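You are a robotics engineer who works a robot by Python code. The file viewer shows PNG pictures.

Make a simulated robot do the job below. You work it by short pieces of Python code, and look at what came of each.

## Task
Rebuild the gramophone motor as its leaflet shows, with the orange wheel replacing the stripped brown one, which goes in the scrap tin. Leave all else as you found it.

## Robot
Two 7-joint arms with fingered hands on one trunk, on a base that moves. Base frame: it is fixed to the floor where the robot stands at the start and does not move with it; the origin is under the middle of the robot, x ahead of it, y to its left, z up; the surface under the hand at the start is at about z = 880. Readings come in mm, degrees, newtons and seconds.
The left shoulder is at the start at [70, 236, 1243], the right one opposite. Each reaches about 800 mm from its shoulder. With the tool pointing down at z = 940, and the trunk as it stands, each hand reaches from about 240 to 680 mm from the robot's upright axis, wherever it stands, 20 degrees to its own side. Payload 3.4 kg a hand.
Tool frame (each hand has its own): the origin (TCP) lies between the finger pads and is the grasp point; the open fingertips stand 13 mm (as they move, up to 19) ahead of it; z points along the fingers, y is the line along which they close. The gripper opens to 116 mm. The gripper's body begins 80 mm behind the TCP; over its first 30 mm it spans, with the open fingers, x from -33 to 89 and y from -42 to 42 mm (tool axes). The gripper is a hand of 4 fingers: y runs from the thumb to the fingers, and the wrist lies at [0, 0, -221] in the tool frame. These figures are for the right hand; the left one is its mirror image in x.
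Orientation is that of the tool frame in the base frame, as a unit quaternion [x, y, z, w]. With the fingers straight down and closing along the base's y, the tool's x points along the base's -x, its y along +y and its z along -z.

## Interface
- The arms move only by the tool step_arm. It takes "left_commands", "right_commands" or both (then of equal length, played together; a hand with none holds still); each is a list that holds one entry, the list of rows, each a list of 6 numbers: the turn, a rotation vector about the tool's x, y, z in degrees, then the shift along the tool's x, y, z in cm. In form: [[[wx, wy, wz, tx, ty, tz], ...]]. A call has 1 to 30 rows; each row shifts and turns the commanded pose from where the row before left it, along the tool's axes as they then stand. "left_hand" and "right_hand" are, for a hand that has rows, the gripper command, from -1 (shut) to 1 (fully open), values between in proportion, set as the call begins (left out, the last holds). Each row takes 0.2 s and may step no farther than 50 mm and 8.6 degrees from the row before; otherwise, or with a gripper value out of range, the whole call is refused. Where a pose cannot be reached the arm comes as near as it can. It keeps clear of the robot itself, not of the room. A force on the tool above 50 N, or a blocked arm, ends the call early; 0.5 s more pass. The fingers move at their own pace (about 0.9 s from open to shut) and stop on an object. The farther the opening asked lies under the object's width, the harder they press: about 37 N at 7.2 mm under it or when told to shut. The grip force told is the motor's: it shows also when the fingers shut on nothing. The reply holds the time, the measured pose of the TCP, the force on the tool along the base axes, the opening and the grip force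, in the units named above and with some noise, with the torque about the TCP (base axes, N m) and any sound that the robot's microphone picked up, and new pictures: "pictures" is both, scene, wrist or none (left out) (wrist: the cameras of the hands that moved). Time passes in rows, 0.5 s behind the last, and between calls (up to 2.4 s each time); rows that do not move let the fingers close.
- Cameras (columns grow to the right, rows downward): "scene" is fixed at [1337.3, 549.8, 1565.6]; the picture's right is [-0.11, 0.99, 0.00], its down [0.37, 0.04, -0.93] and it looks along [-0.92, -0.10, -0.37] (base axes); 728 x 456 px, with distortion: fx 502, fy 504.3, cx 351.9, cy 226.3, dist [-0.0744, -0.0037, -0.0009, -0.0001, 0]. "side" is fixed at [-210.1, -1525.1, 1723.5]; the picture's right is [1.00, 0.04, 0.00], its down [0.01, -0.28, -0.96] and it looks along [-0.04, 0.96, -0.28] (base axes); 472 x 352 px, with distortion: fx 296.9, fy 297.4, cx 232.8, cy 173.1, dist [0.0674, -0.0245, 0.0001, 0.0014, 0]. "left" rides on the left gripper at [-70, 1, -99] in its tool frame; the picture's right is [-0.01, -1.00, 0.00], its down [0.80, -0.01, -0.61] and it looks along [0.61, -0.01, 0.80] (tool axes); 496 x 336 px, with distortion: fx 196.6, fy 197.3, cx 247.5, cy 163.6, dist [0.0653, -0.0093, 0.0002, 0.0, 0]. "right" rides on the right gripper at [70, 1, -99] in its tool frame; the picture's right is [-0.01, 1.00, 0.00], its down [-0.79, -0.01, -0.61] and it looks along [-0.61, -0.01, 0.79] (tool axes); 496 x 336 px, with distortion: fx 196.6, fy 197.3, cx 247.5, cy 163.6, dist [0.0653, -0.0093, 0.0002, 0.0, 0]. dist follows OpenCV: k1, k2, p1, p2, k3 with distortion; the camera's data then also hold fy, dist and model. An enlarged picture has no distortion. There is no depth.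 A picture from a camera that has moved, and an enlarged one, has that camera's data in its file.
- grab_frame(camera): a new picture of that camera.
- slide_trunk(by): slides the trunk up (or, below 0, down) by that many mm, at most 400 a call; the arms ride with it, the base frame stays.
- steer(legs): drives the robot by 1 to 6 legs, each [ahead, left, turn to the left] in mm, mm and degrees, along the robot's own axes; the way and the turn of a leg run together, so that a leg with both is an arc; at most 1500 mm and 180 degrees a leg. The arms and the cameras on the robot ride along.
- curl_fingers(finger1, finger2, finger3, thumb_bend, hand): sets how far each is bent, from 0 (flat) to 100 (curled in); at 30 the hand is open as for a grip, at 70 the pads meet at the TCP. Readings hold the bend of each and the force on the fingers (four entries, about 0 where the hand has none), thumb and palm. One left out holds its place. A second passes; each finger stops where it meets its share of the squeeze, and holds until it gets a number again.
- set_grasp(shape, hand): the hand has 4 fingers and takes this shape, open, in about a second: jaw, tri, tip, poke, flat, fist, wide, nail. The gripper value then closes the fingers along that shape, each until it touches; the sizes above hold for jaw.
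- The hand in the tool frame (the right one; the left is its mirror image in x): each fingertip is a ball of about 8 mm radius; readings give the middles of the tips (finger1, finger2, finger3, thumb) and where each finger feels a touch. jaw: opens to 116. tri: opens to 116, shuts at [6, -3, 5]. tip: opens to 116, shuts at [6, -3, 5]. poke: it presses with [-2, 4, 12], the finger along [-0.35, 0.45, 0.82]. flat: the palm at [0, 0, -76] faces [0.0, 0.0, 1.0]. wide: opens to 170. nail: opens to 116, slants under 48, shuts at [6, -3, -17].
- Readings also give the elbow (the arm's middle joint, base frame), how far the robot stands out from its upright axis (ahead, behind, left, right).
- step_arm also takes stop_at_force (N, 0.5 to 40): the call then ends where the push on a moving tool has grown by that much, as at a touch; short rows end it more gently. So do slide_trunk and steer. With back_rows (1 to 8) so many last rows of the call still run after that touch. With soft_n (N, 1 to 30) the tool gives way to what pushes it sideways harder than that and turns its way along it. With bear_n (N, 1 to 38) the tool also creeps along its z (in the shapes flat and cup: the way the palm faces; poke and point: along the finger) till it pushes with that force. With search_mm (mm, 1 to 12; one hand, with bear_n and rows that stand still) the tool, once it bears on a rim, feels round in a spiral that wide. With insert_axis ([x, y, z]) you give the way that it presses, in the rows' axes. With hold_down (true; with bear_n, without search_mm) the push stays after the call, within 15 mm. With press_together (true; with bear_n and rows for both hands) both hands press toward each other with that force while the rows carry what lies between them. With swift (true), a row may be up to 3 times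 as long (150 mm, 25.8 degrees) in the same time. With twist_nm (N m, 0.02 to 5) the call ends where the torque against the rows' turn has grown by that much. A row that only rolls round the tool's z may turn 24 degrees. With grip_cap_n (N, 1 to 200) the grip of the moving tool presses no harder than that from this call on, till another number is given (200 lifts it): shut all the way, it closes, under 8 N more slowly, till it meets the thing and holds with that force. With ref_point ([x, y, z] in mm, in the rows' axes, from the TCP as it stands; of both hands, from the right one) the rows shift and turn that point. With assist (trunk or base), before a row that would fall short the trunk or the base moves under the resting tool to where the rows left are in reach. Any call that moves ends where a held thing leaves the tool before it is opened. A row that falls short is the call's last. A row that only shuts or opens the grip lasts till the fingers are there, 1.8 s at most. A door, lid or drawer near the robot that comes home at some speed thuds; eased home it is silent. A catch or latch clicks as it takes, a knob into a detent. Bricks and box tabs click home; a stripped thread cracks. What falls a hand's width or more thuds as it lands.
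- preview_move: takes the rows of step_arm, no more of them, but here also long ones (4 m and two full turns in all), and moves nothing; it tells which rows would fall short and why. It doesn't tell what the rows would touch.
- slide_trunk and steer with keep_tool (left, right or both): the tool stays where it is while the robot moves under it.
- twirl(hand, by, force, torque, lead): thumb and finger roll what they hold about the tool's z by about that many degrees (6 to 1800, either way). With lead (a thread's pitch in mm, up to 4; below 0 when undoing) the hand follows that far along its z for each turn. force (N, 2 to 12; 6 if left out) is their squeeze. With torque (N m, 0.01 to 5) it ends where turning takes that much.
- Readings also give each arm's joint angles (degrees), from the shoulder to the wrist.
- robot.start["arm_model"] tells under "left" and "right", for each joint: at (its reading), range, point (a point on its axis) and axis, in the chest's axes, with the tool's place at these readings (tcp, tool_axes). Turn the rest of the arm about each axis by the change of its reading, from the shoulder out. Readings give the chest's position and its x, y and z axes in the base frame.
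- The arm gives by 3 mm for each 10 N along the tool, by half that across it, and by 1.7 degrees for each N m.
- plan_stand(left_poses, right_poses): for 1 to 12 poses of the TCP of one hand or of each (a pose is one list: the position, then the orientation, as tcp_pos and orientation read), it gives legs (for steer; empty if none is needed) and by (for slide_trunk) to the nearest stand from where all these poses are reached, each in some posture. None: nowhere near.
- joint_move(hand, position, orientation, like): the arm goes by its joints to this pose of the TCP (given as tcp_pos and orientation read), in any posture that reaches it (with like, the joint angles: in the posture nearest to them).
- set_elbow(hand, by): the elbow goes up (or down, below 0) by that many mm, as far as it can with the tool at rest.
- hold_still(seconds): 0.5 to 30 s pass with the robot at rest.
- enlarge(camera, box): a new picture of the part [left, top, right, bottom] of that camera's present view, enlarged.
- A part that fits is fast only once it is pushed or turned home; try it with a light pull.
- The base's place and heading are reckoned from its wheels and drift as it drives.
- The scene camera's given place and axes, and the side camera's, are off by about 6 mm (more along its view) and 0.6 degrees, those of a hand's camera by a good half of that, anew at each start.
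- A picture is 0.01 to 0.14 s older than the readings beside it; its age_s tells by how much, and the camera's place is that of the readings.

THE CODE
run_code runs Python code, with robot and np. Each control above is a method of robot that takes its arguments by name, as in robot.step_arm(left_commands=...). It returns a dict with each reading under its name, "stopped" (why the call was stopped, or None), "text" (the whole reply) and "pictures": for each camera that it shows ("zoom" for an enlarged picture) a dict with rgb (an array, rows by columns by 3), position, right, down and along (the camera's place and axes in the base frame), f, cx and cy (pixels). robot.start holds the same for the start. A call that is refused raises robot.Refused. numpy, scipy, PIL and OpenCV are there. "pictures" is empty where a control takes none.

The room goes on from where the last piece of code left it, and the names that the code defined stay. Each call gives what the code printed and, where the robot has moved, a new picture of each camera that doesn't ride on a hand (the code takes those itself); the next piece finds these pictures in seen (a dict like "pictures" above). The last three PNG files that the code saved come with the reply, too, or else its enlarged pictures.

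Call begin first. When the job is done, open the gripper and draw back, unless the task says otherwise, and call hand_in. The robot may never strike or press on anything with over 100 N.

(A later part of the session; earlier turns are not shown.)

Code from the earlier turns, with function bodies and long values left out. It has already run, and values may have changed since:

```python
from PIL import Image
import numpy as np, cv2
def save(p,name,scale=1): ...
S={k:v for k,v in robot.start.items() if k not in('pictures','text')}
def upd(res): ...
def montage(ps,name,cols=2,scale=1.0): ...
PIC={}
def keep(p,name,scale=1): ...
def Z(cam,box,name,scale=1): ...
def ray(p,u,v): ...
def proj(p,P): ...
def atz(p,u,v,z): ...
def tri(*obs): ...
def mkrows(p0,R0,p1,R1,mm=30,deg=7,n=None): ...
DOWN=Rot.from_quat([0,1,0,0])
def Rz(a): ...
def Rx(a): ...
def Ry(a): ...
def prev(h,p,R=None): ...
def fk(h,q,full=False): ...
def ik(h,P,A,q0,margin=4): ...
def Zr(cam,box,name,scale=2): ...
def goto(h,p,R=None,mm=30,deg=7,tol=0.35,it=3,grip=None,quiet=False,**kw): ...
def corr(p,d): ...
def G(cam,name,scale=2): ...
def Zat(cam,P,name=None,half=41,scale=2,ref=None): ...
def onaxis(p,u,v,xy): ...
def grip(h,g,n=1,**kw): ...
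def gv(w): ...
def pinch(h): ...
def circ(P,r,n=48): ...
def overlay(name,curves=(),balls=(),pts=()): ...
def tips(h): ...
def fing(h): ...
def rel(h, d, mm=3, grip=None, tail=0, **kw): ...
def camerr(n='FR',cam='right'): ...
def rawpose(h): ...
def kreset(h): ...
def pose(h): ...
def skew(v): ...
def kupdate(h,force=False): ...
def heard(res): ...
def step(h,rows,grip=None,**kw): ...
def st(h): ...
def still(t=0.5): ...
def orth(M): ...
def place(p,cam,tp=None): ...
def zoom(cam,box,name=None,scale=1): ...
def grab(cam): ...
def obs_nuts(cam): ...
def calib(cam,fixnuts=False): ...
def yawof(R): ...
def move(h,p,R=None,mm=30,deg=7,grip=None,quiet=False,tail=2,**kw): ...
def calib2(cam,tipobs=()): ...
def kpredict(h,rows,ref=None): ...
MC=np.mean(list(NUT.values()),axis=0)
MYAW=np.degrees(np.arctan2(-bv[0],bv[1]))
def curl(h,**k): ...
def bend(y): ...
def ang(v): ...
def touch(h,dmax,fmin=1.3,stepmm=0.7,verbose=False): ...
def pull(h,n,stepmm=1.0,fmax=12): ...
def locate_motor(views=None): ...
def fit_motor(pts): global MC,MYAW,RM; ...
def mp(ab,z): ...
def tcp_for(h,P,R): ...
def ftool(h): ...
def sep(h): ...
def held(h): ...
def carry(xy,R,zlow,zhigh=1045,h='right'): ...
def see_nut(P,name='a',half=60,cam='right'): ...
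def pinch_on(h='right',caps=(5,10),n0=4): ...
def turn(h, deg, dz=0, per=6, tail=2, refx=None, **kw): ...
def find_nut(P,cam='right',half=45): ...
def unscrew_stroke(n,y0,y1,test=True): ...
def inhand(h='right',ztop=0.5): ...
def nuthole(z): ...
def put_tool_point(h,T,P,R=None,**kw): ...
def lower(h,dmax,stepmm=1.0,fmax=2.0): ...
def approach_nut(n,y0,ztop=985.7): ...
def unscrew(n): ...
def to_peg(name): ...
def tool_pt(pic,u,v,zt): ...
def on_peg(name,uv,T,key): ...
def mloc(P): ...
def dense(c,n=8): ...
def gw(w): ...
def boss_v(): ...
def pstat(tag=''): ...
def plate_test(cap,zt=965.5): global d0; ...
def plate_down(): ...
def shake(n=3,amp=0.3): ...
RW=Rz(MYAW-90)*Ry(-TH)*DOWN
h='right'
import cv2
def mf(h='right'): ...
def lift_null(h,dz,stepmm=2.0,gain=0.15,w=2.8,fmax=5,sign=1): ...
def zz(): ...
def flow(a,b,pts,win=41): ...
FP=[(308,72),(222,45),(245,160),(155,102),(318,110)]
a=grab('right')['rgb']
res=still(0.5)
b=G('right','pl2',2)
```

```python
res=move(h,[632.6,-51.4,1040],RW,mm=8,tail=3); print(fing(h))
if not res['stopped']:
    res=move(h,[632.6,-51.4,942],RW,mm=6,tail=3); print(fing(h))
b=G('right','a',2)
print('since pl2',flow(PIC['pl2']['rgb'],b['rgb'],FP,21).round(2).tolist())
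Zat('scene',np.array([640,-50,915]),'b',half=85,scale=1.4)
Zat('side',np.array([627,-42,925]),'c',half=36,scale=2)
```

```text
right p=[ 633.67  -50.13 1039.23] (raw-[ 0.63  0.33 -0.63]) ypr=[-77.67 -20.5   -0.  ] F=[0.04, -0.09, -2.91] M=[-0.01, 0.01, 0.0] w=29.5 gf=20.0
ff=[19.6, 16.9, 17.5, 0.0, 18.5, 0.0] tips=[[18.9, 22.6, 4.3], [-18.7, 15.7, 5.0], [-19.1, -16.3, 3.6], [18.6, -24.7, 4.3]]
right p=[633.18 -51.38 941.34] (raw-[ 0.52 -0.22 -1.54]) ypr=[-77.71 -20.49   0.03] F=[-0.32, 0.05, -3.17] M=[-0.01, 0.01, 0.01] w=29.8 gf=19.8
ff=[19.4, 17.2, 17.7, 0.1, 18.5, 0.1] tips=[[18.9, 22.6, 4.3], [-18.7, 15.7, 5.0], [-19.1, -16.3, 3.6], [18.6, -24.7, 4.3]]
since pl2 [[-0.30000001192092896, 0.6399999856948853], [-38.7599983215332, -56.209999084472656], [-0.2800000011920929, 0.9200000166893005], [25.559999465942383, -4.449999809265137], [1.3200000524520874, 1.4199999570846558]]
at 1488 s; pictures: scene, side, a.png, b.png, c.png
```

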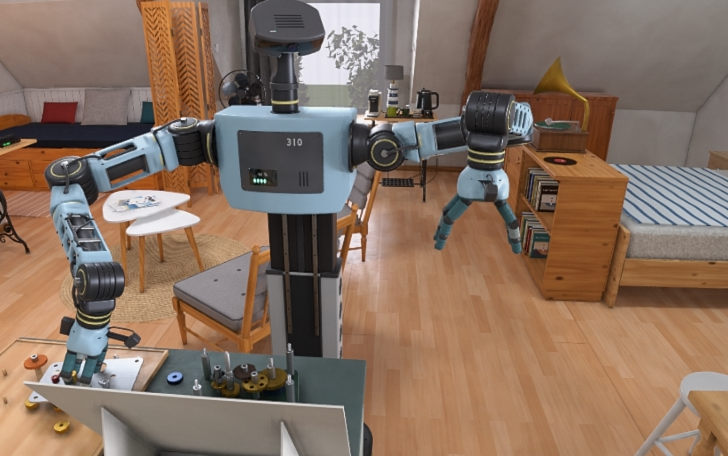

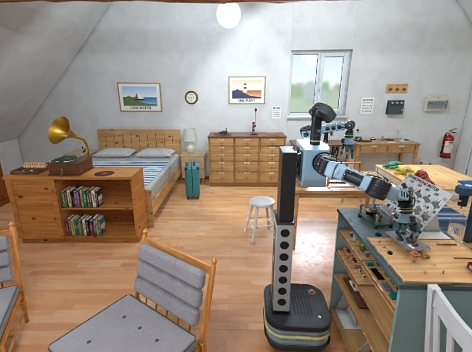

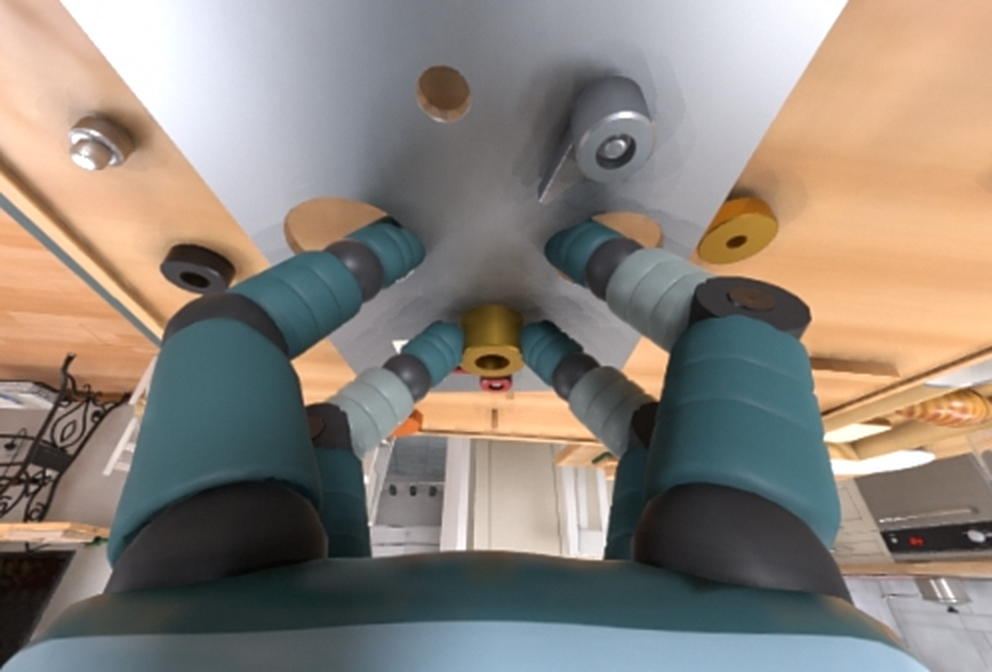

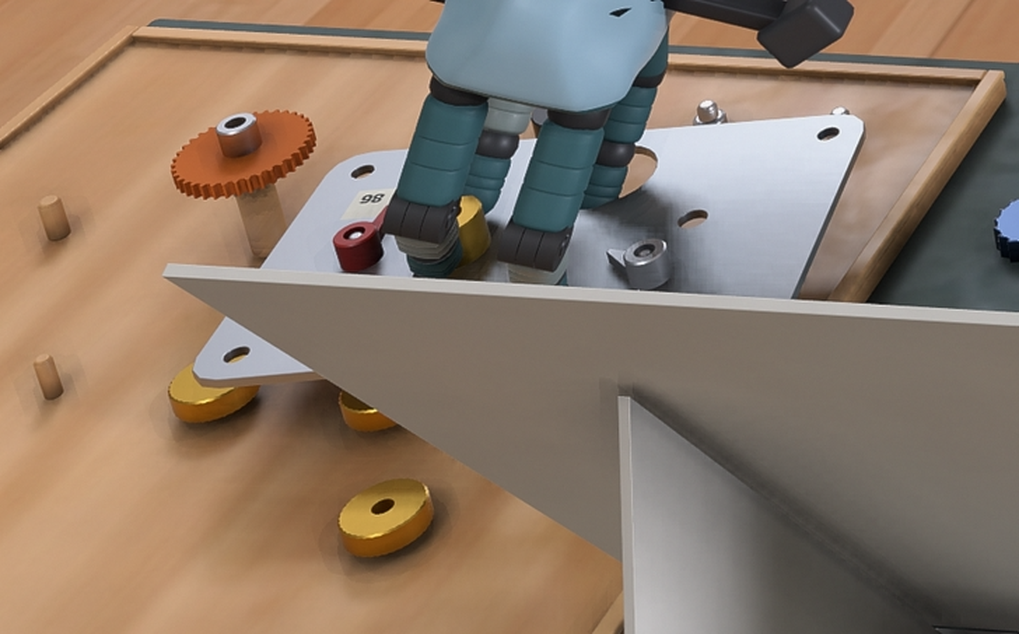

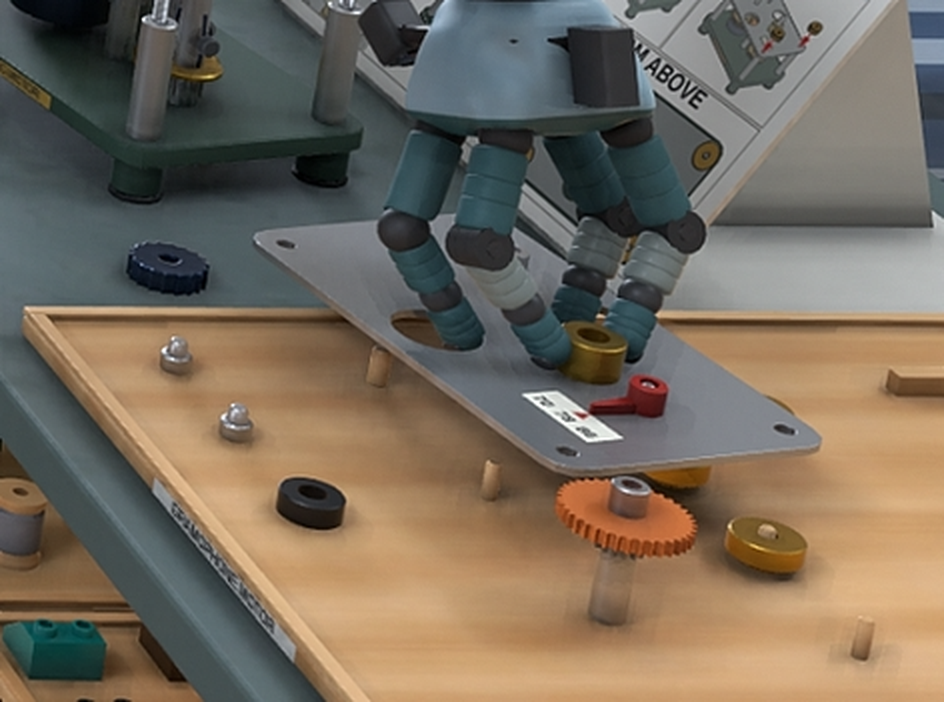

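```python
rel(h,[0,0,-20],mm=3,tail=3);print(st(h))
f=lower(h,10,0.8,fmax=-0.3)
print(st(h),fing(h))
Zat('side',np.array([627,-42,915]),'c',half=36,scale=2)
b=G('right','a',2)
```

```text
right p=[633.31 -52.34 920.81] (raw-[ 0.19 -1.66 -1.71]) ypr=[-77.71 -20.54   0.02] F=[-0.45, 0.38, -2.78] M=[-0.05, -0.01, 0.01] w=29.8 gf=20.0
(np.float64(920.0), [0.2, 0.1, -2.7])
(np.float64(918.7), [0.0, -0.1, -2.8])
(np.float64(917.9), [-0.2, 0.1, -2.9])
(np.float64(917.1), [0.1, -0.3, -2.2])
(np.float64(916.5), [0.1, -0.6, -0.6])
(np.float64(915.7), [-0.1, -0.3, 0.6])
right p=[632.68 -52.83 915.71] (raw-[-0.28  1.13  1.09]) ypr=[-77.65 -20.55  -0.07] F=[-0.12, -0.31, 0.57] M=[-0.14, -0.05, -0.01] w=29.9 gf=20.2 ff=[19.2, 18.1, 18.9, 0.0, 18.3, 0.0] tips=[[18.9, 22.6, 4.3], [-18.7, 15.7, 5.0], [-19.1, -16.3, 3.6], [18.6, -24.7, 4.3]]
at 1496 s; pictures: scene, side, c.png, a.png
```

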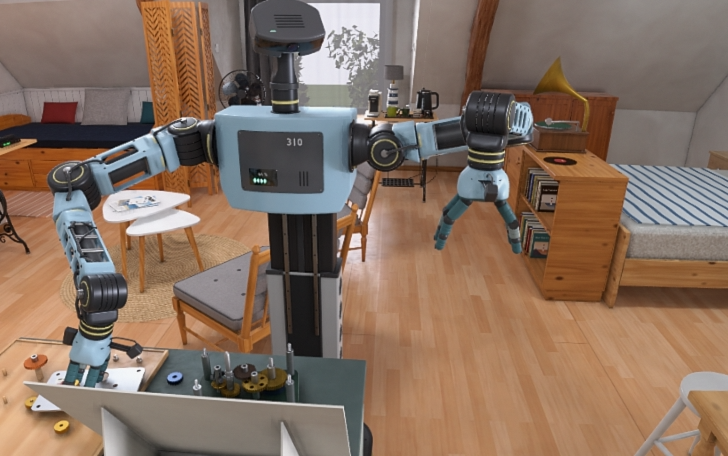

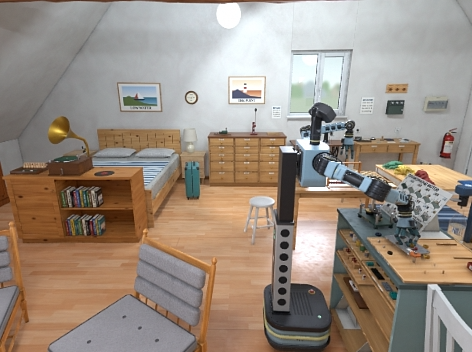

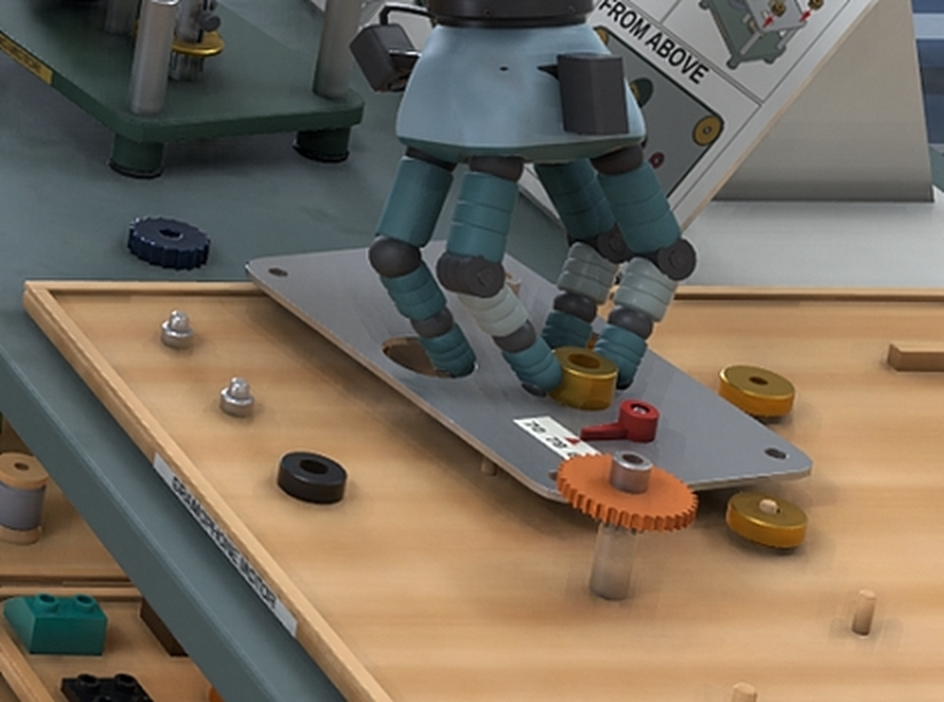

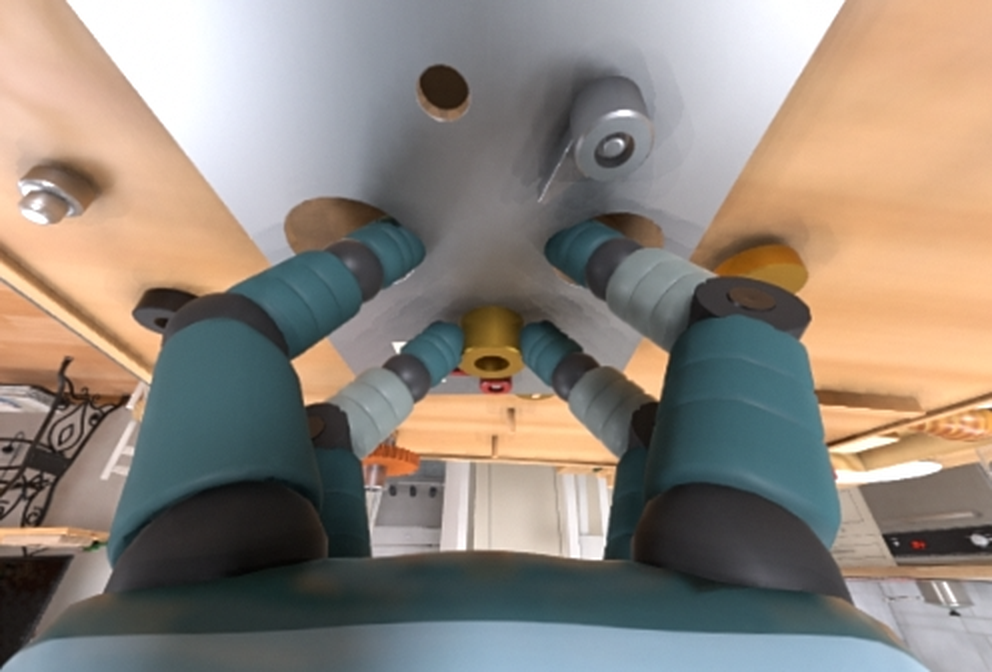

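```python
rel(h,[0,0,-0.5],tail=3);print(st(h))
PL_PARK=pose(h)
grip(h,gv(40),4);print(st(h),fing(h))
grip(h,gv(48),4);print(st(h),fing(h))
G('right','plpark',2)
rel(h,[0,0,6],mm=2,tail=3);print(st(h),fing(h))
rel(h,[0,0,24],mm=3,tail=3);print(st(h),fing(h))
G('right','a',2)
Zat('side',np.array([627,-42,915]),'c',half=36,scale=2)
```

```text
right p=[632.68 -52.83 915.21] (raw-[-0.28  1.13  1.49]) ypr=[-77.65 -20.55  -0.07] F=[0.02, -1.42, 1.37] M=[-0.11, -0.05, 0.0] w=29.9 gf=20.1
right p=[632.68 -52.95 915.67] (raw-[ 0.02 -0.45  1.63]) ypr=[-77.65 -20.56  -0.07] F=[-0.28, -0.02, -0.11] M=[-0.02, 0.0, -0.01] w=40.7 gf=0.1 ff=[0.0, 0.0, 0.0, 0.0, 0.3, 0.0] tips=[[18.9, 29.0, 3.9], [-18.6, 26.8, 4.4], [-19.1, -27.9, 4.7], [18.4, -27.8, 4.3]]
right p=[632.68 -52.95 915.67] (raw-[ 0.02 -0.35  1.63]) ypr=[-77.65 -20.56  -0.07] F=[-0.11, 0.08, -0.2] M=[0.02, -0.02, -0.01] w=47.9 gf=0.0 ff=[0.0, 0.0, 0.1, 0.0, 0.0, 0.1] tips=[[19.3, 32.2, 4.4], [-18.8, 31.6, 4.5], [-18.9, -31.6, 3.3], [19.2, -31.5, 3.8]]
right p=[632.43 -52.71 921.54] (raw-[-1.03  1.01 -0.54]) ypr=[-77.65 -20.55  -0.07] F=[-0.18, -0.28, -0.21] M=[-0.02, 0.04, -0.03] w=47.9 gf=0.0 ff=[0.1, 0.1, 0.0, 0.0, 0.0, 0.0] tips=[[19.3, 32.2, 4.4], [-18.8, 31.6, 4.5], [-18.9, -31.6, 3.3], [19.2, -31.5, 3.8]]
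right p=[632.47 -52.5  945.28] (raw-[ 0.13  0.8  -0.98]) ypr=[-77.65 -20.56  -0.07] F=[0.25, 0.05, 0.35] M=[-0.01, -0.05, -0.01] w=47.9 gf=0.1 ff=[0.0, 0.0, 0.0, 0.1, 0.1, 0.0] tips=[[19.3, 32.2, 4.4], [-18.8, 31.6, 4.5], [-18.9, -31.6, 3.3], [19.2, -31.5, 3.8]]
at 1504 s; pictures: scene, side, plpark.png, a.png, c.png
```

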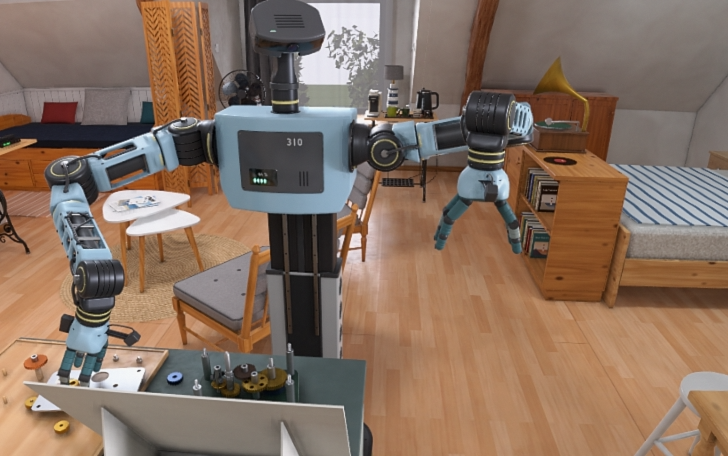

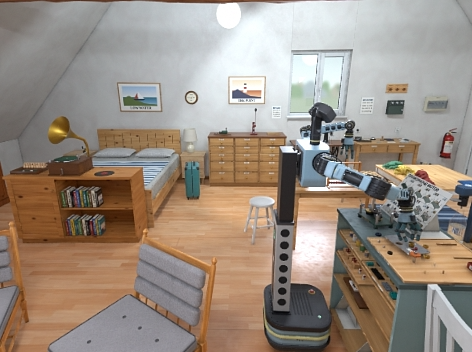

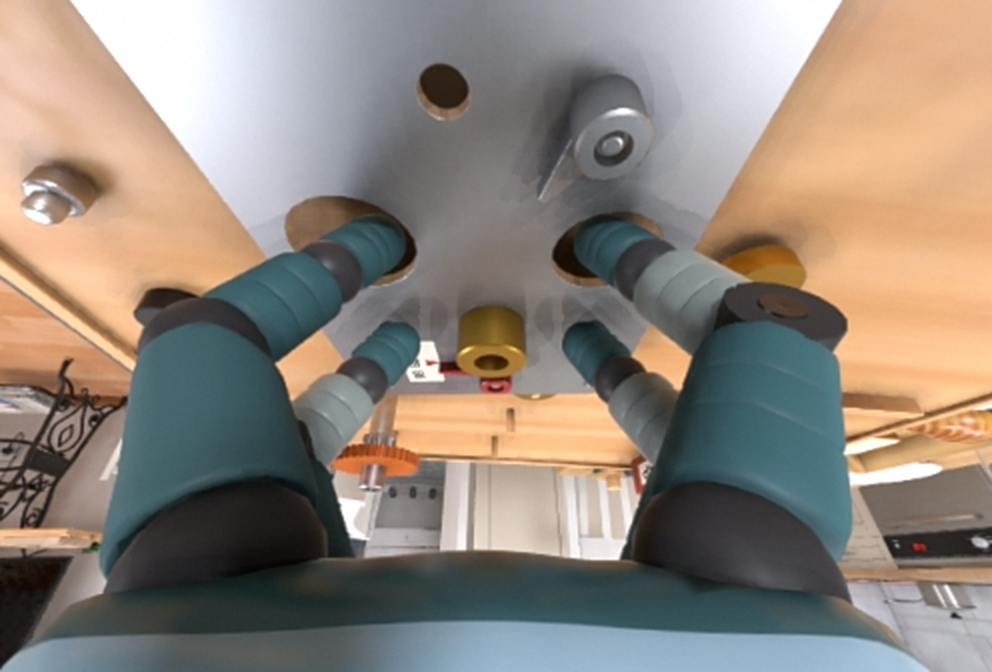

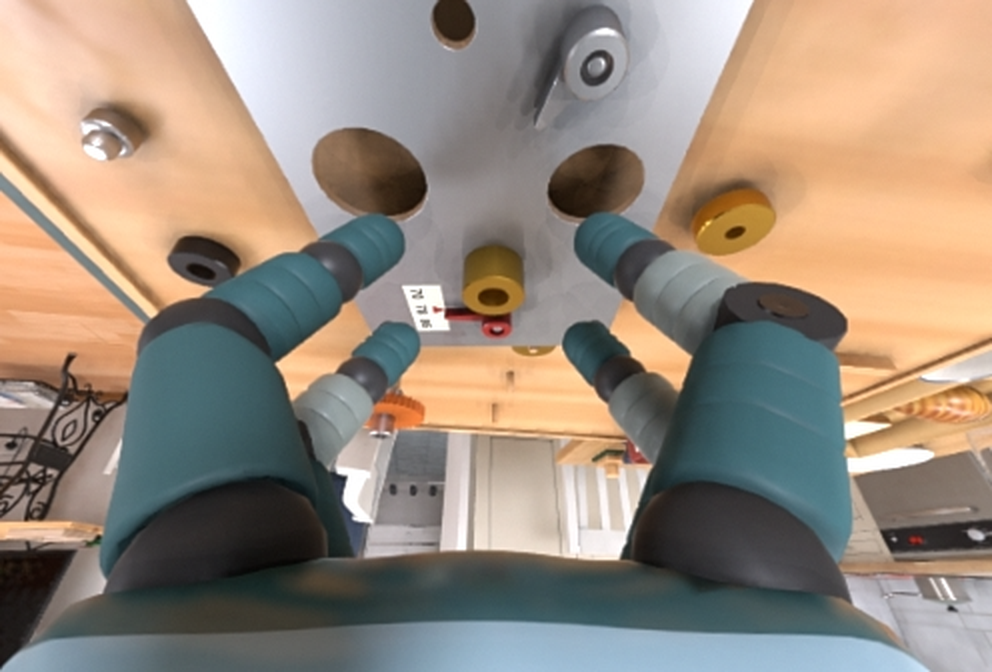

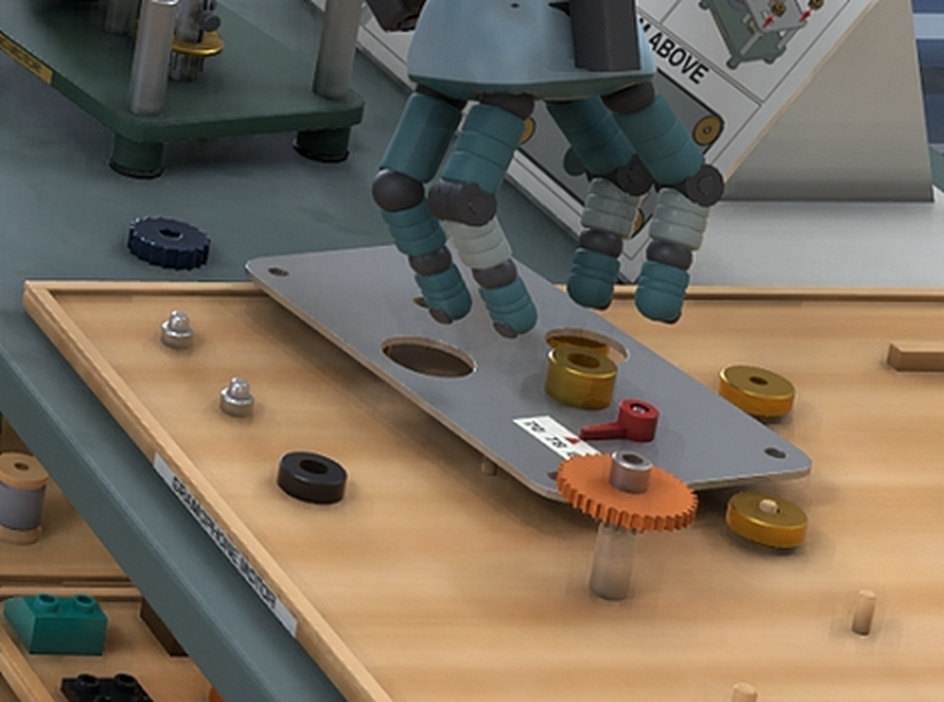

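```python
move(h,[632,-52,1070],RW,mm=20,tail=0,quiet=True,grip=1)
def view(P,psi,tilt,dist,off=(0,0)):
    R=Rz(psi)*Ry(tilt)*DOWN
    camt=np.array([70,1,-99.]);al=R.apply([-0.61,-0.01,0.79]);al/=np.linalg.norm(al)
    c=np.array(P,float)-al*dist+np.array([off[0],off[1],0])
    return c-R.apply(camt),R
p,R=view(mp([0,0],950),MYAW-90,25,210,off=(0,-25));print(p)
move(h,p,R,mm=25,tail=3)
G('right','open1',2)
Zat('right',mp([0,0],950),'open1z',half=95,scale=2)
```

```text
[ 589.64  269.2  1035.57]
right p=[ 590.51  270.38 1034.38] (raw-[ 0.09  0.12 -0.08]) ypr=[-77.72  24.82  -0.03] F=[0.14, 0.57, 0.01] M=[-0.02, -0.02, -0.02] w=115.0 gf=0.0
at 1509 s; pictures: scene, side, open1.png, open1z.png
```

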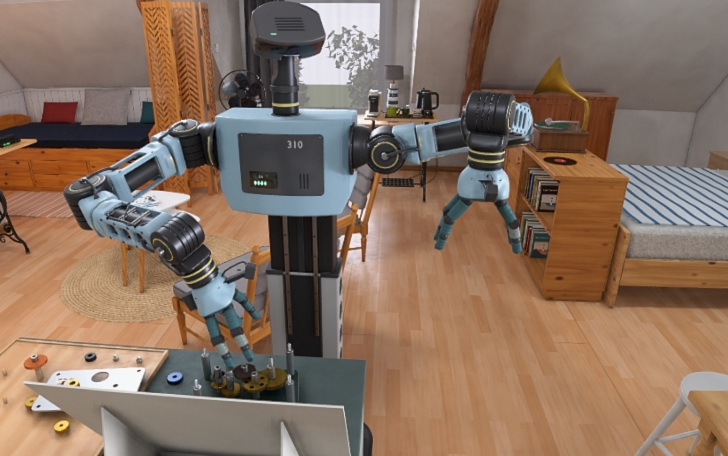

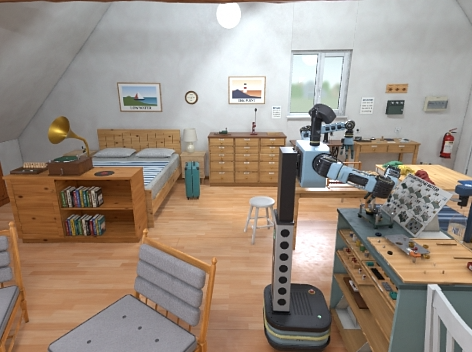

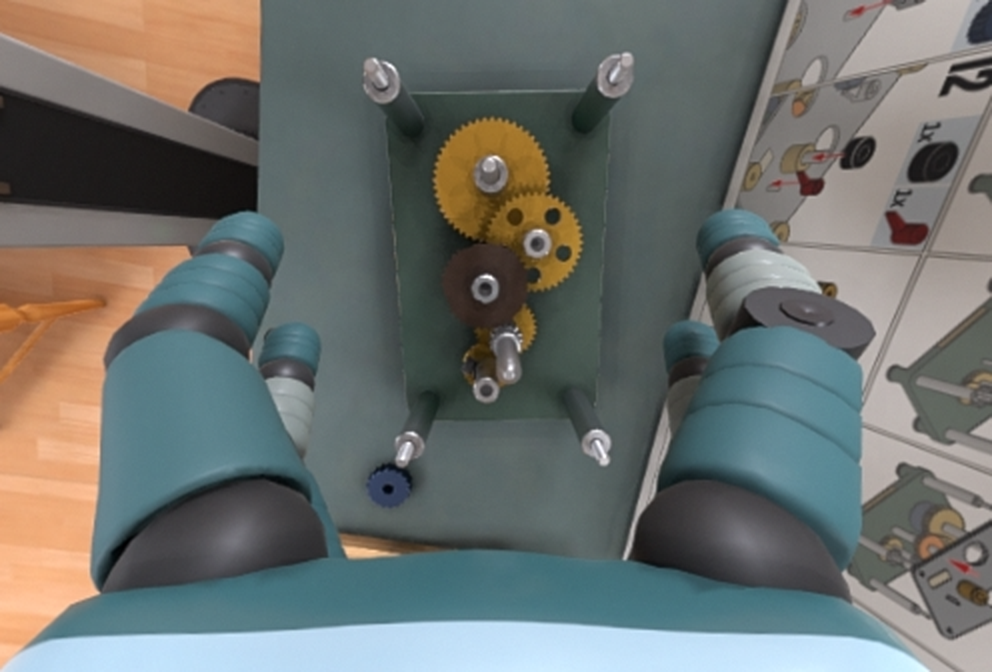

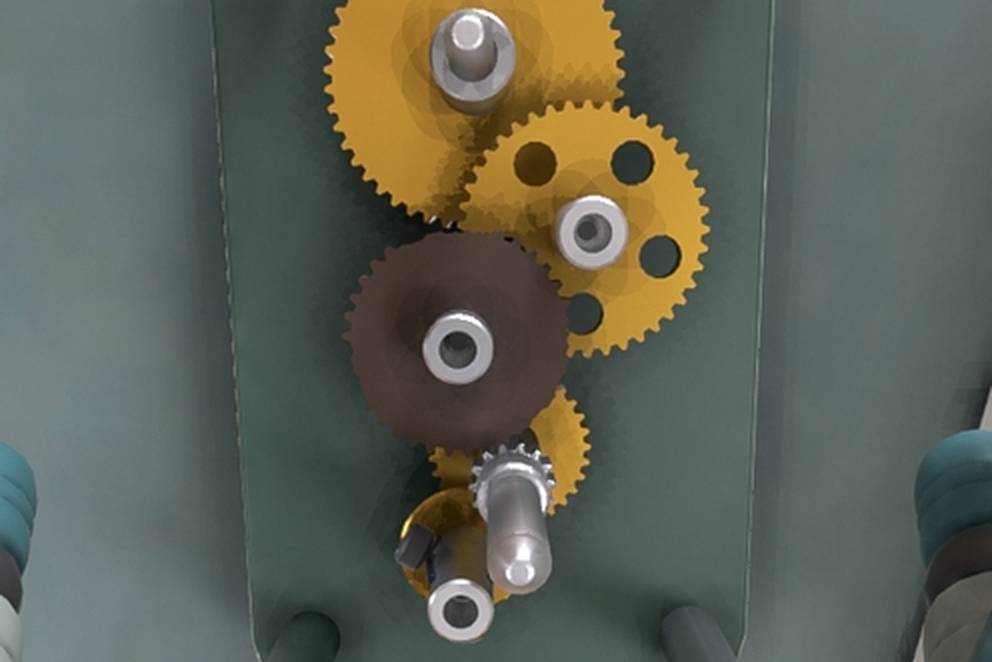

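```python
print([(k,PIC[k]['rgb'].shape[:2]) for k in PIC])
import os;print(sorted(os.listdir('.')))
Zat('right',mp([-5,-8],955),'open1zz',half=48,scale=2)
```

```text
[('sc0', (453, 728)), ('si0', (351, 472)), ('sc1', (453, 728)), ('si1', (351, 472)), ('si2', (351, 472)), ('r0', (336, 496)), ('l0', (336, 496)), ('si3', (351, 472)), ('r1', (336, 496)), ('top0', (331, 496)), ('r2', (336, 496)), ('b1', (336, 496)), ('b1a', (331, 496)), ('b1b', (331, 496)), ('s1', (336, 496)), ('s1a', (331, 496)), ('s1b', (331, 496)), ('s1c', (331, 496)), ('t1', (331, 496)), ('t2', (331, 496)), ('a', (336, 496)), ('b', (453, 728)), ('c', (351, 472)), ('p1', (331, 496)), ('p2', (331, 496)), ('ref_lever', (331, 496)), ('ref_ratchet', (331, 496)), ('g', (336, 496)), ('plate0', (331, 496)), ('plate_grip', (331, 496)), ('plate_scene', (453, 728)), ('pl0', (336, 496)), ('pl1', (336, 496)), ('pl2', (336, 496)), ('plpark', (336, 496)), ('open1', (336, 496)), ('open1z', (331, 496))]
['.link', '.mark', '.new', '.shown', 'a.png', 'b.png', 'b1.png', 'b1a.png', 'b1b.png', 'c.png', 'd.png', 'g.png', 'l.png', 'l0.png', 'lf1.png', 'lf2.png', 'lf3.png', 'm.png', 'now.json', 'open1.png', 'open1z.png', 'p1.png', 'p2.png', 'pics', 'pl0.png', 'pl1.png', 'pl2.png', 'plate0.png', 'plate_grip.png', 'plate_scene.png', 'plpark.png', 'printed.txt', 'r.png', 'r0.png', 'r1.png', 'r2.png', 'ref_lever.png', 'ref_ratchet.png', 's1.png', 's1a.png', 's1b.png', 's1c.png', 'sc0.png', 'sc1.png', 'si0.png', 'si1.png', 'si2.png', 'si3.png', 't1.png', 't2.png', 'top0.png', 'z.png', 'z1.png', 'z2.png', 'z3.png']
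at 1509 s; pictures: open1zz.png
```

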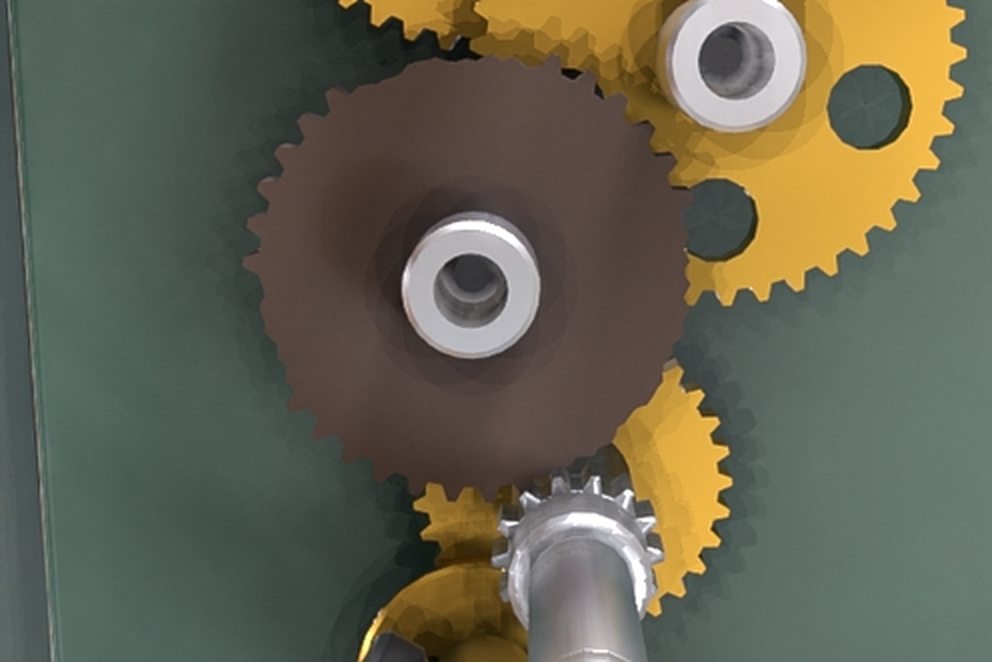

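```python
import shutil
for n in ['lf1','lf2','lf3']:
    im=Image.open(n+'.png');print(im.size);im.save(n+'_c.png')
```

```text
(1289, 860)
(1289, 860)
(992, 662)
at 1509 s; pictures: lf1_c.png, lf2_c.png, lf3_c.png
```

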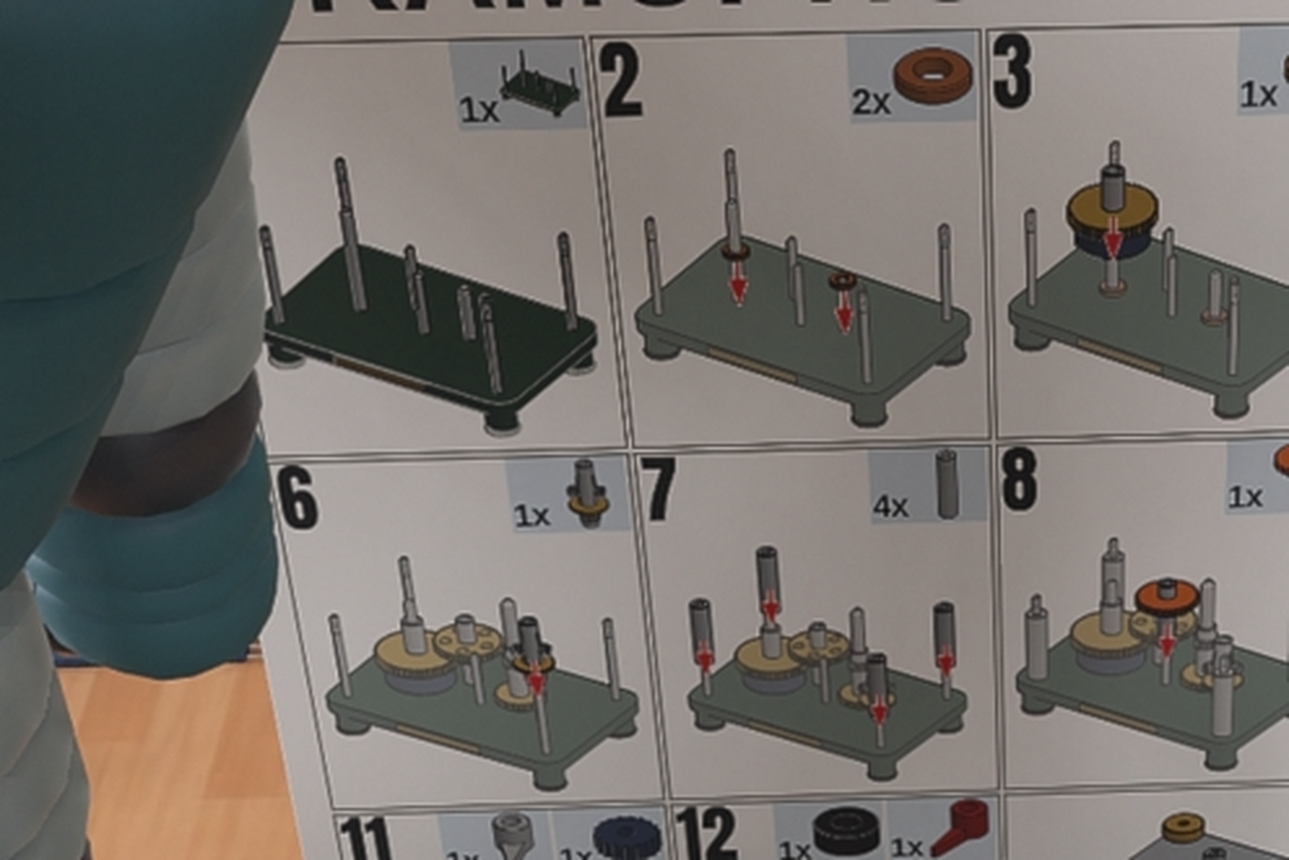

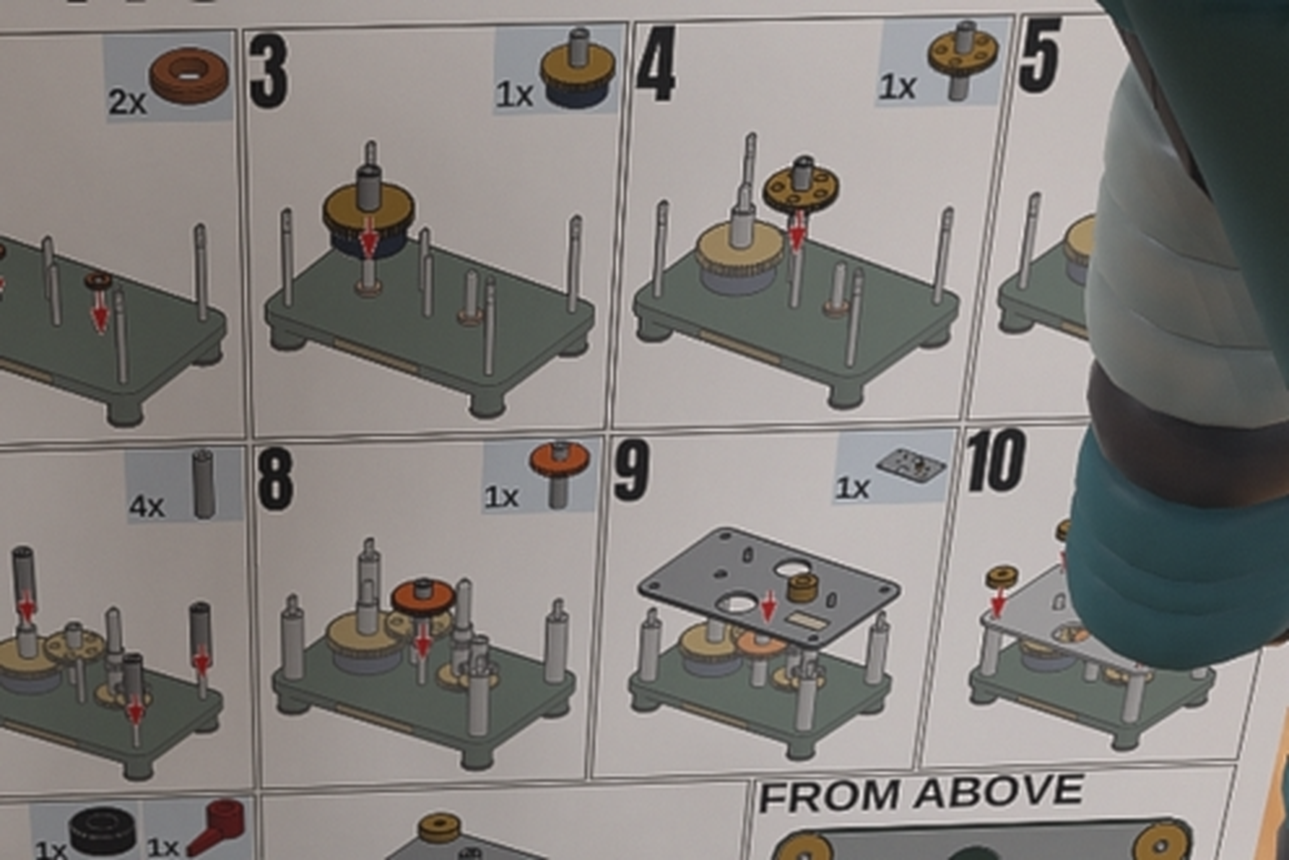

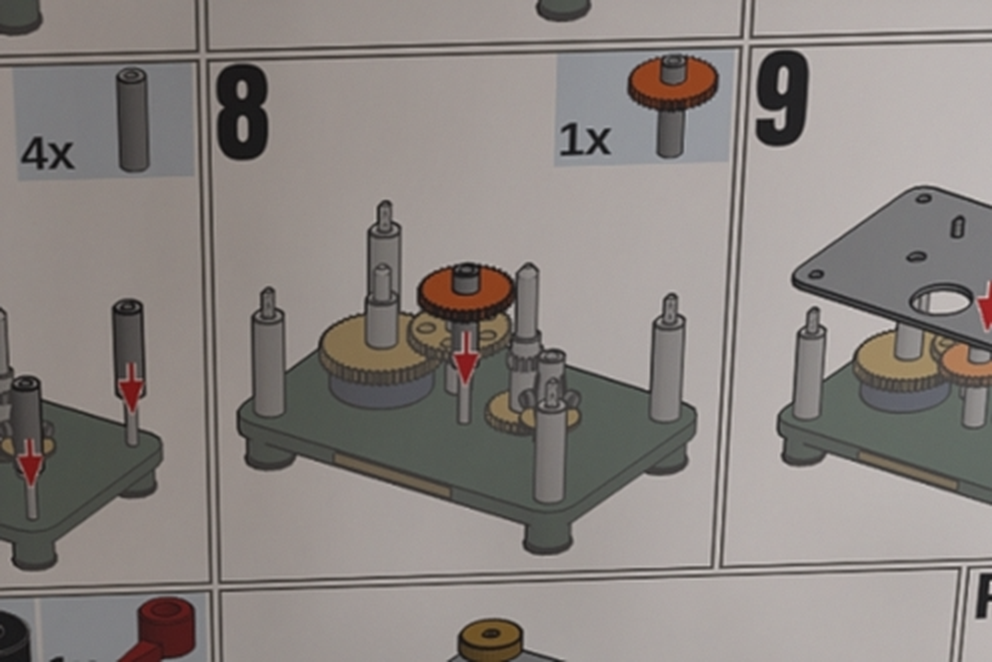

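```python
Zat('right',mp([-5,-8],955),'w1',half=48,scale=2)
p,R=view(mp([-8,-3],950),MYAW,-12,185,off=(0,0));print(p)
p0,R0=pose(h)
move(h,[p0[0],p0[1],1060],R0,mm=15,tail=0,quiet=True)
move(h,[p[0],p[1],1060],R,mm=20,tail=0,quiet=True)
p2=p+R.apply([0.61,0,-0.79])*25
print(p2)
move(h,p2,R,mm=15,tail=3)
G('right','open2',2)
Zat('right',mp([-5,-3],948),'w2',half=55,scale=2)
```

```text
[535.63 255.19 987.43]
[ 517.04  251.14 1003.58]
right p=[ 516.73  252.08 1002.01] (raw-[-0.33  0.92 -1.61]) ypr=[ 12.26 -12.03   0.03] F=[-0.12, 0.14, -0.25] M=[0.01, 0.01, -0.02] w=115.0 gf=0.0
at 1515 s; pictures: scene, side, w1.png, open2.png, w2.png
```

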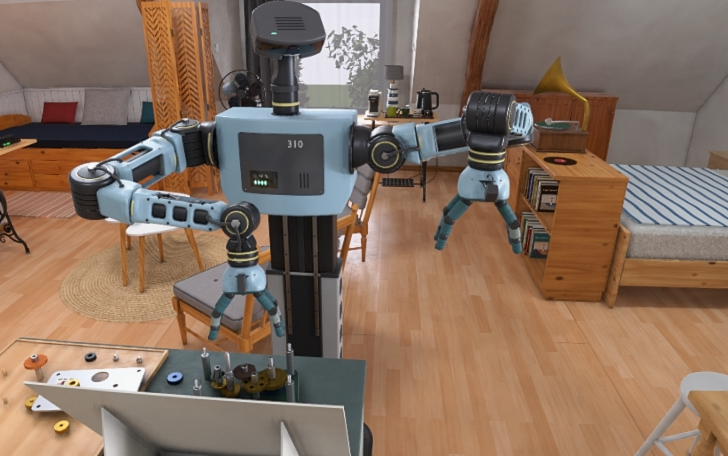

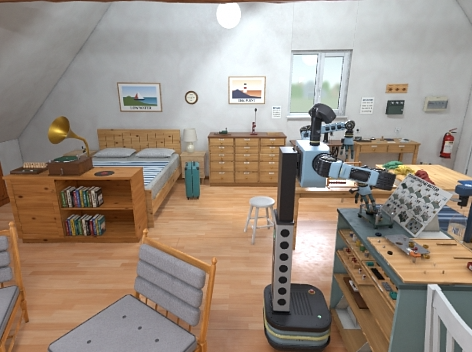

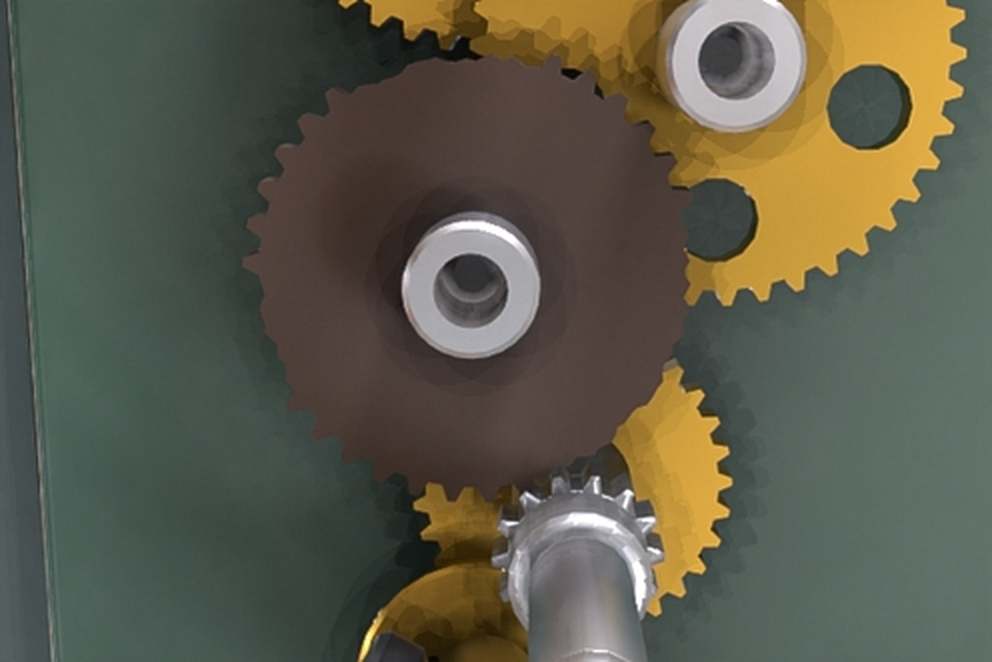

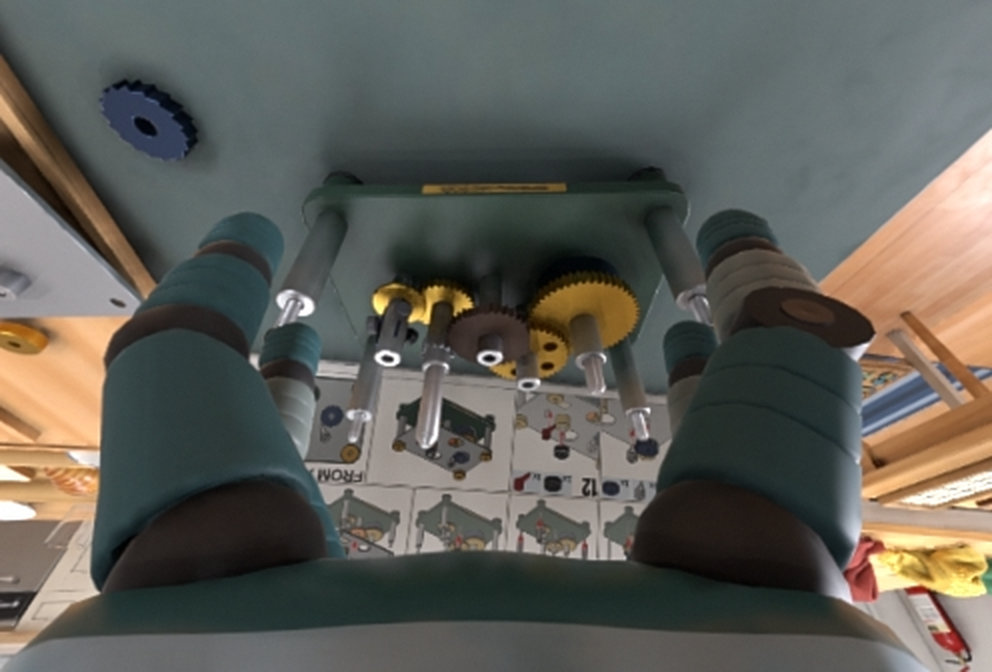

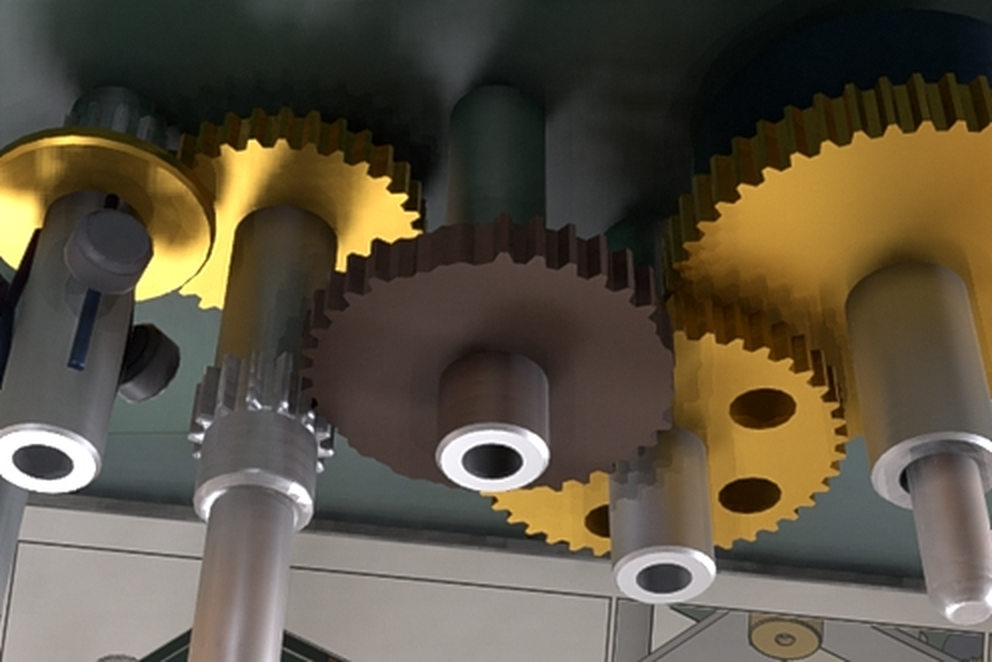

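```python
BW,e=tri(('w1',471,290),('w2',492,462));print('brown hub top',BW,mloc(BW),e)
W2,e=tri(('w1',736,60),('w2',663,578));print('second hub',W2,mloc(W2),e)
GV,e=tri(('open1z',461,611),('w2',42,462));print('governor',GV,mloc(GV),e)
AR,e=tri(('open1z',468,33),('w2',966,612));print('arbor',AR,mloc(AR),e)
# radii
print('hub r',np.linalg.norm(atz('w1',402,290,BW[2])-atz('w1',541,290,BW[2]))/2,'bore',np.linalg.norm(atz('w1',435,290,BW[2])-atz('w1',508,290,BW[2]))/2)
o=PIC['w2']['position'];dd=(o-BW)[:2];dd/=np.linalg.norm(dd)
print('hub foot',onaxis('w2',495,351,BW[:2]+dd*6.5))
print('disc top front',onaxis('w2',503,252,BW[:2]+dd*23.7),'bottom',onaxis('w2',503,213,BW[:2]+dd*23.7))
print('tube foot',onaxis('w2',497,85,BW[:2]+dd*6.5))
for z in (950,952): print(z,'disc r',np.linalg.norm((atz('w1',243,262,z)-BW)[:2]),np.linalg.norm((atz('w1',333,89,z)-BW)[:2]),np.linalg.norm((atz('w1',450,501,z)-BW)[:2]))
dd2=(o-W2)[:2];dd2/=np.linalg.norm(dd2)
print('2nd hub foot',onaxis('w2',662,422,W2[:2]+dd2*6.5))
overlay('w2',[circ(BW,6.5),circ([*BW[:2],951],23.7),circ([*BW[:2],951],6.5),circ([*BW[:2],910],6.5),circ([*W2[:2],944],25)])
```

```text
brown hub top [587.81 265.92 968.72] [-6.71 -2.77] [0.75, 0.75]
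second hub [606.88 290.87 968.97] [17.24 17.55] [0.74, 0.74]
governor [598.12 216.65 968.26] [ -7.11 -53.11] [0.92, 0.92]
arbor [579.96 315.79 987.  ] [-3.76 47.63] [0.7, 0.7]
hub r 6.348620463088819 bore 3.3341674559006775
hub foot (np.float64(958.1), 0.5)
disc top front (np.float64(958.9), -0.3) bottom (np.float64(953.1), -0.3)
tube foot (np.float64(913.0), 0.5)
950 disc r 23.568525292926108 23.186591061234235 23.45323842263355
952 disc r 23.291671651231834 23.100953120490882 22.990673851830007
2nd hub foot (np.float64(950.0), -0.5)
at 1515 s; pictures: w2.png
```

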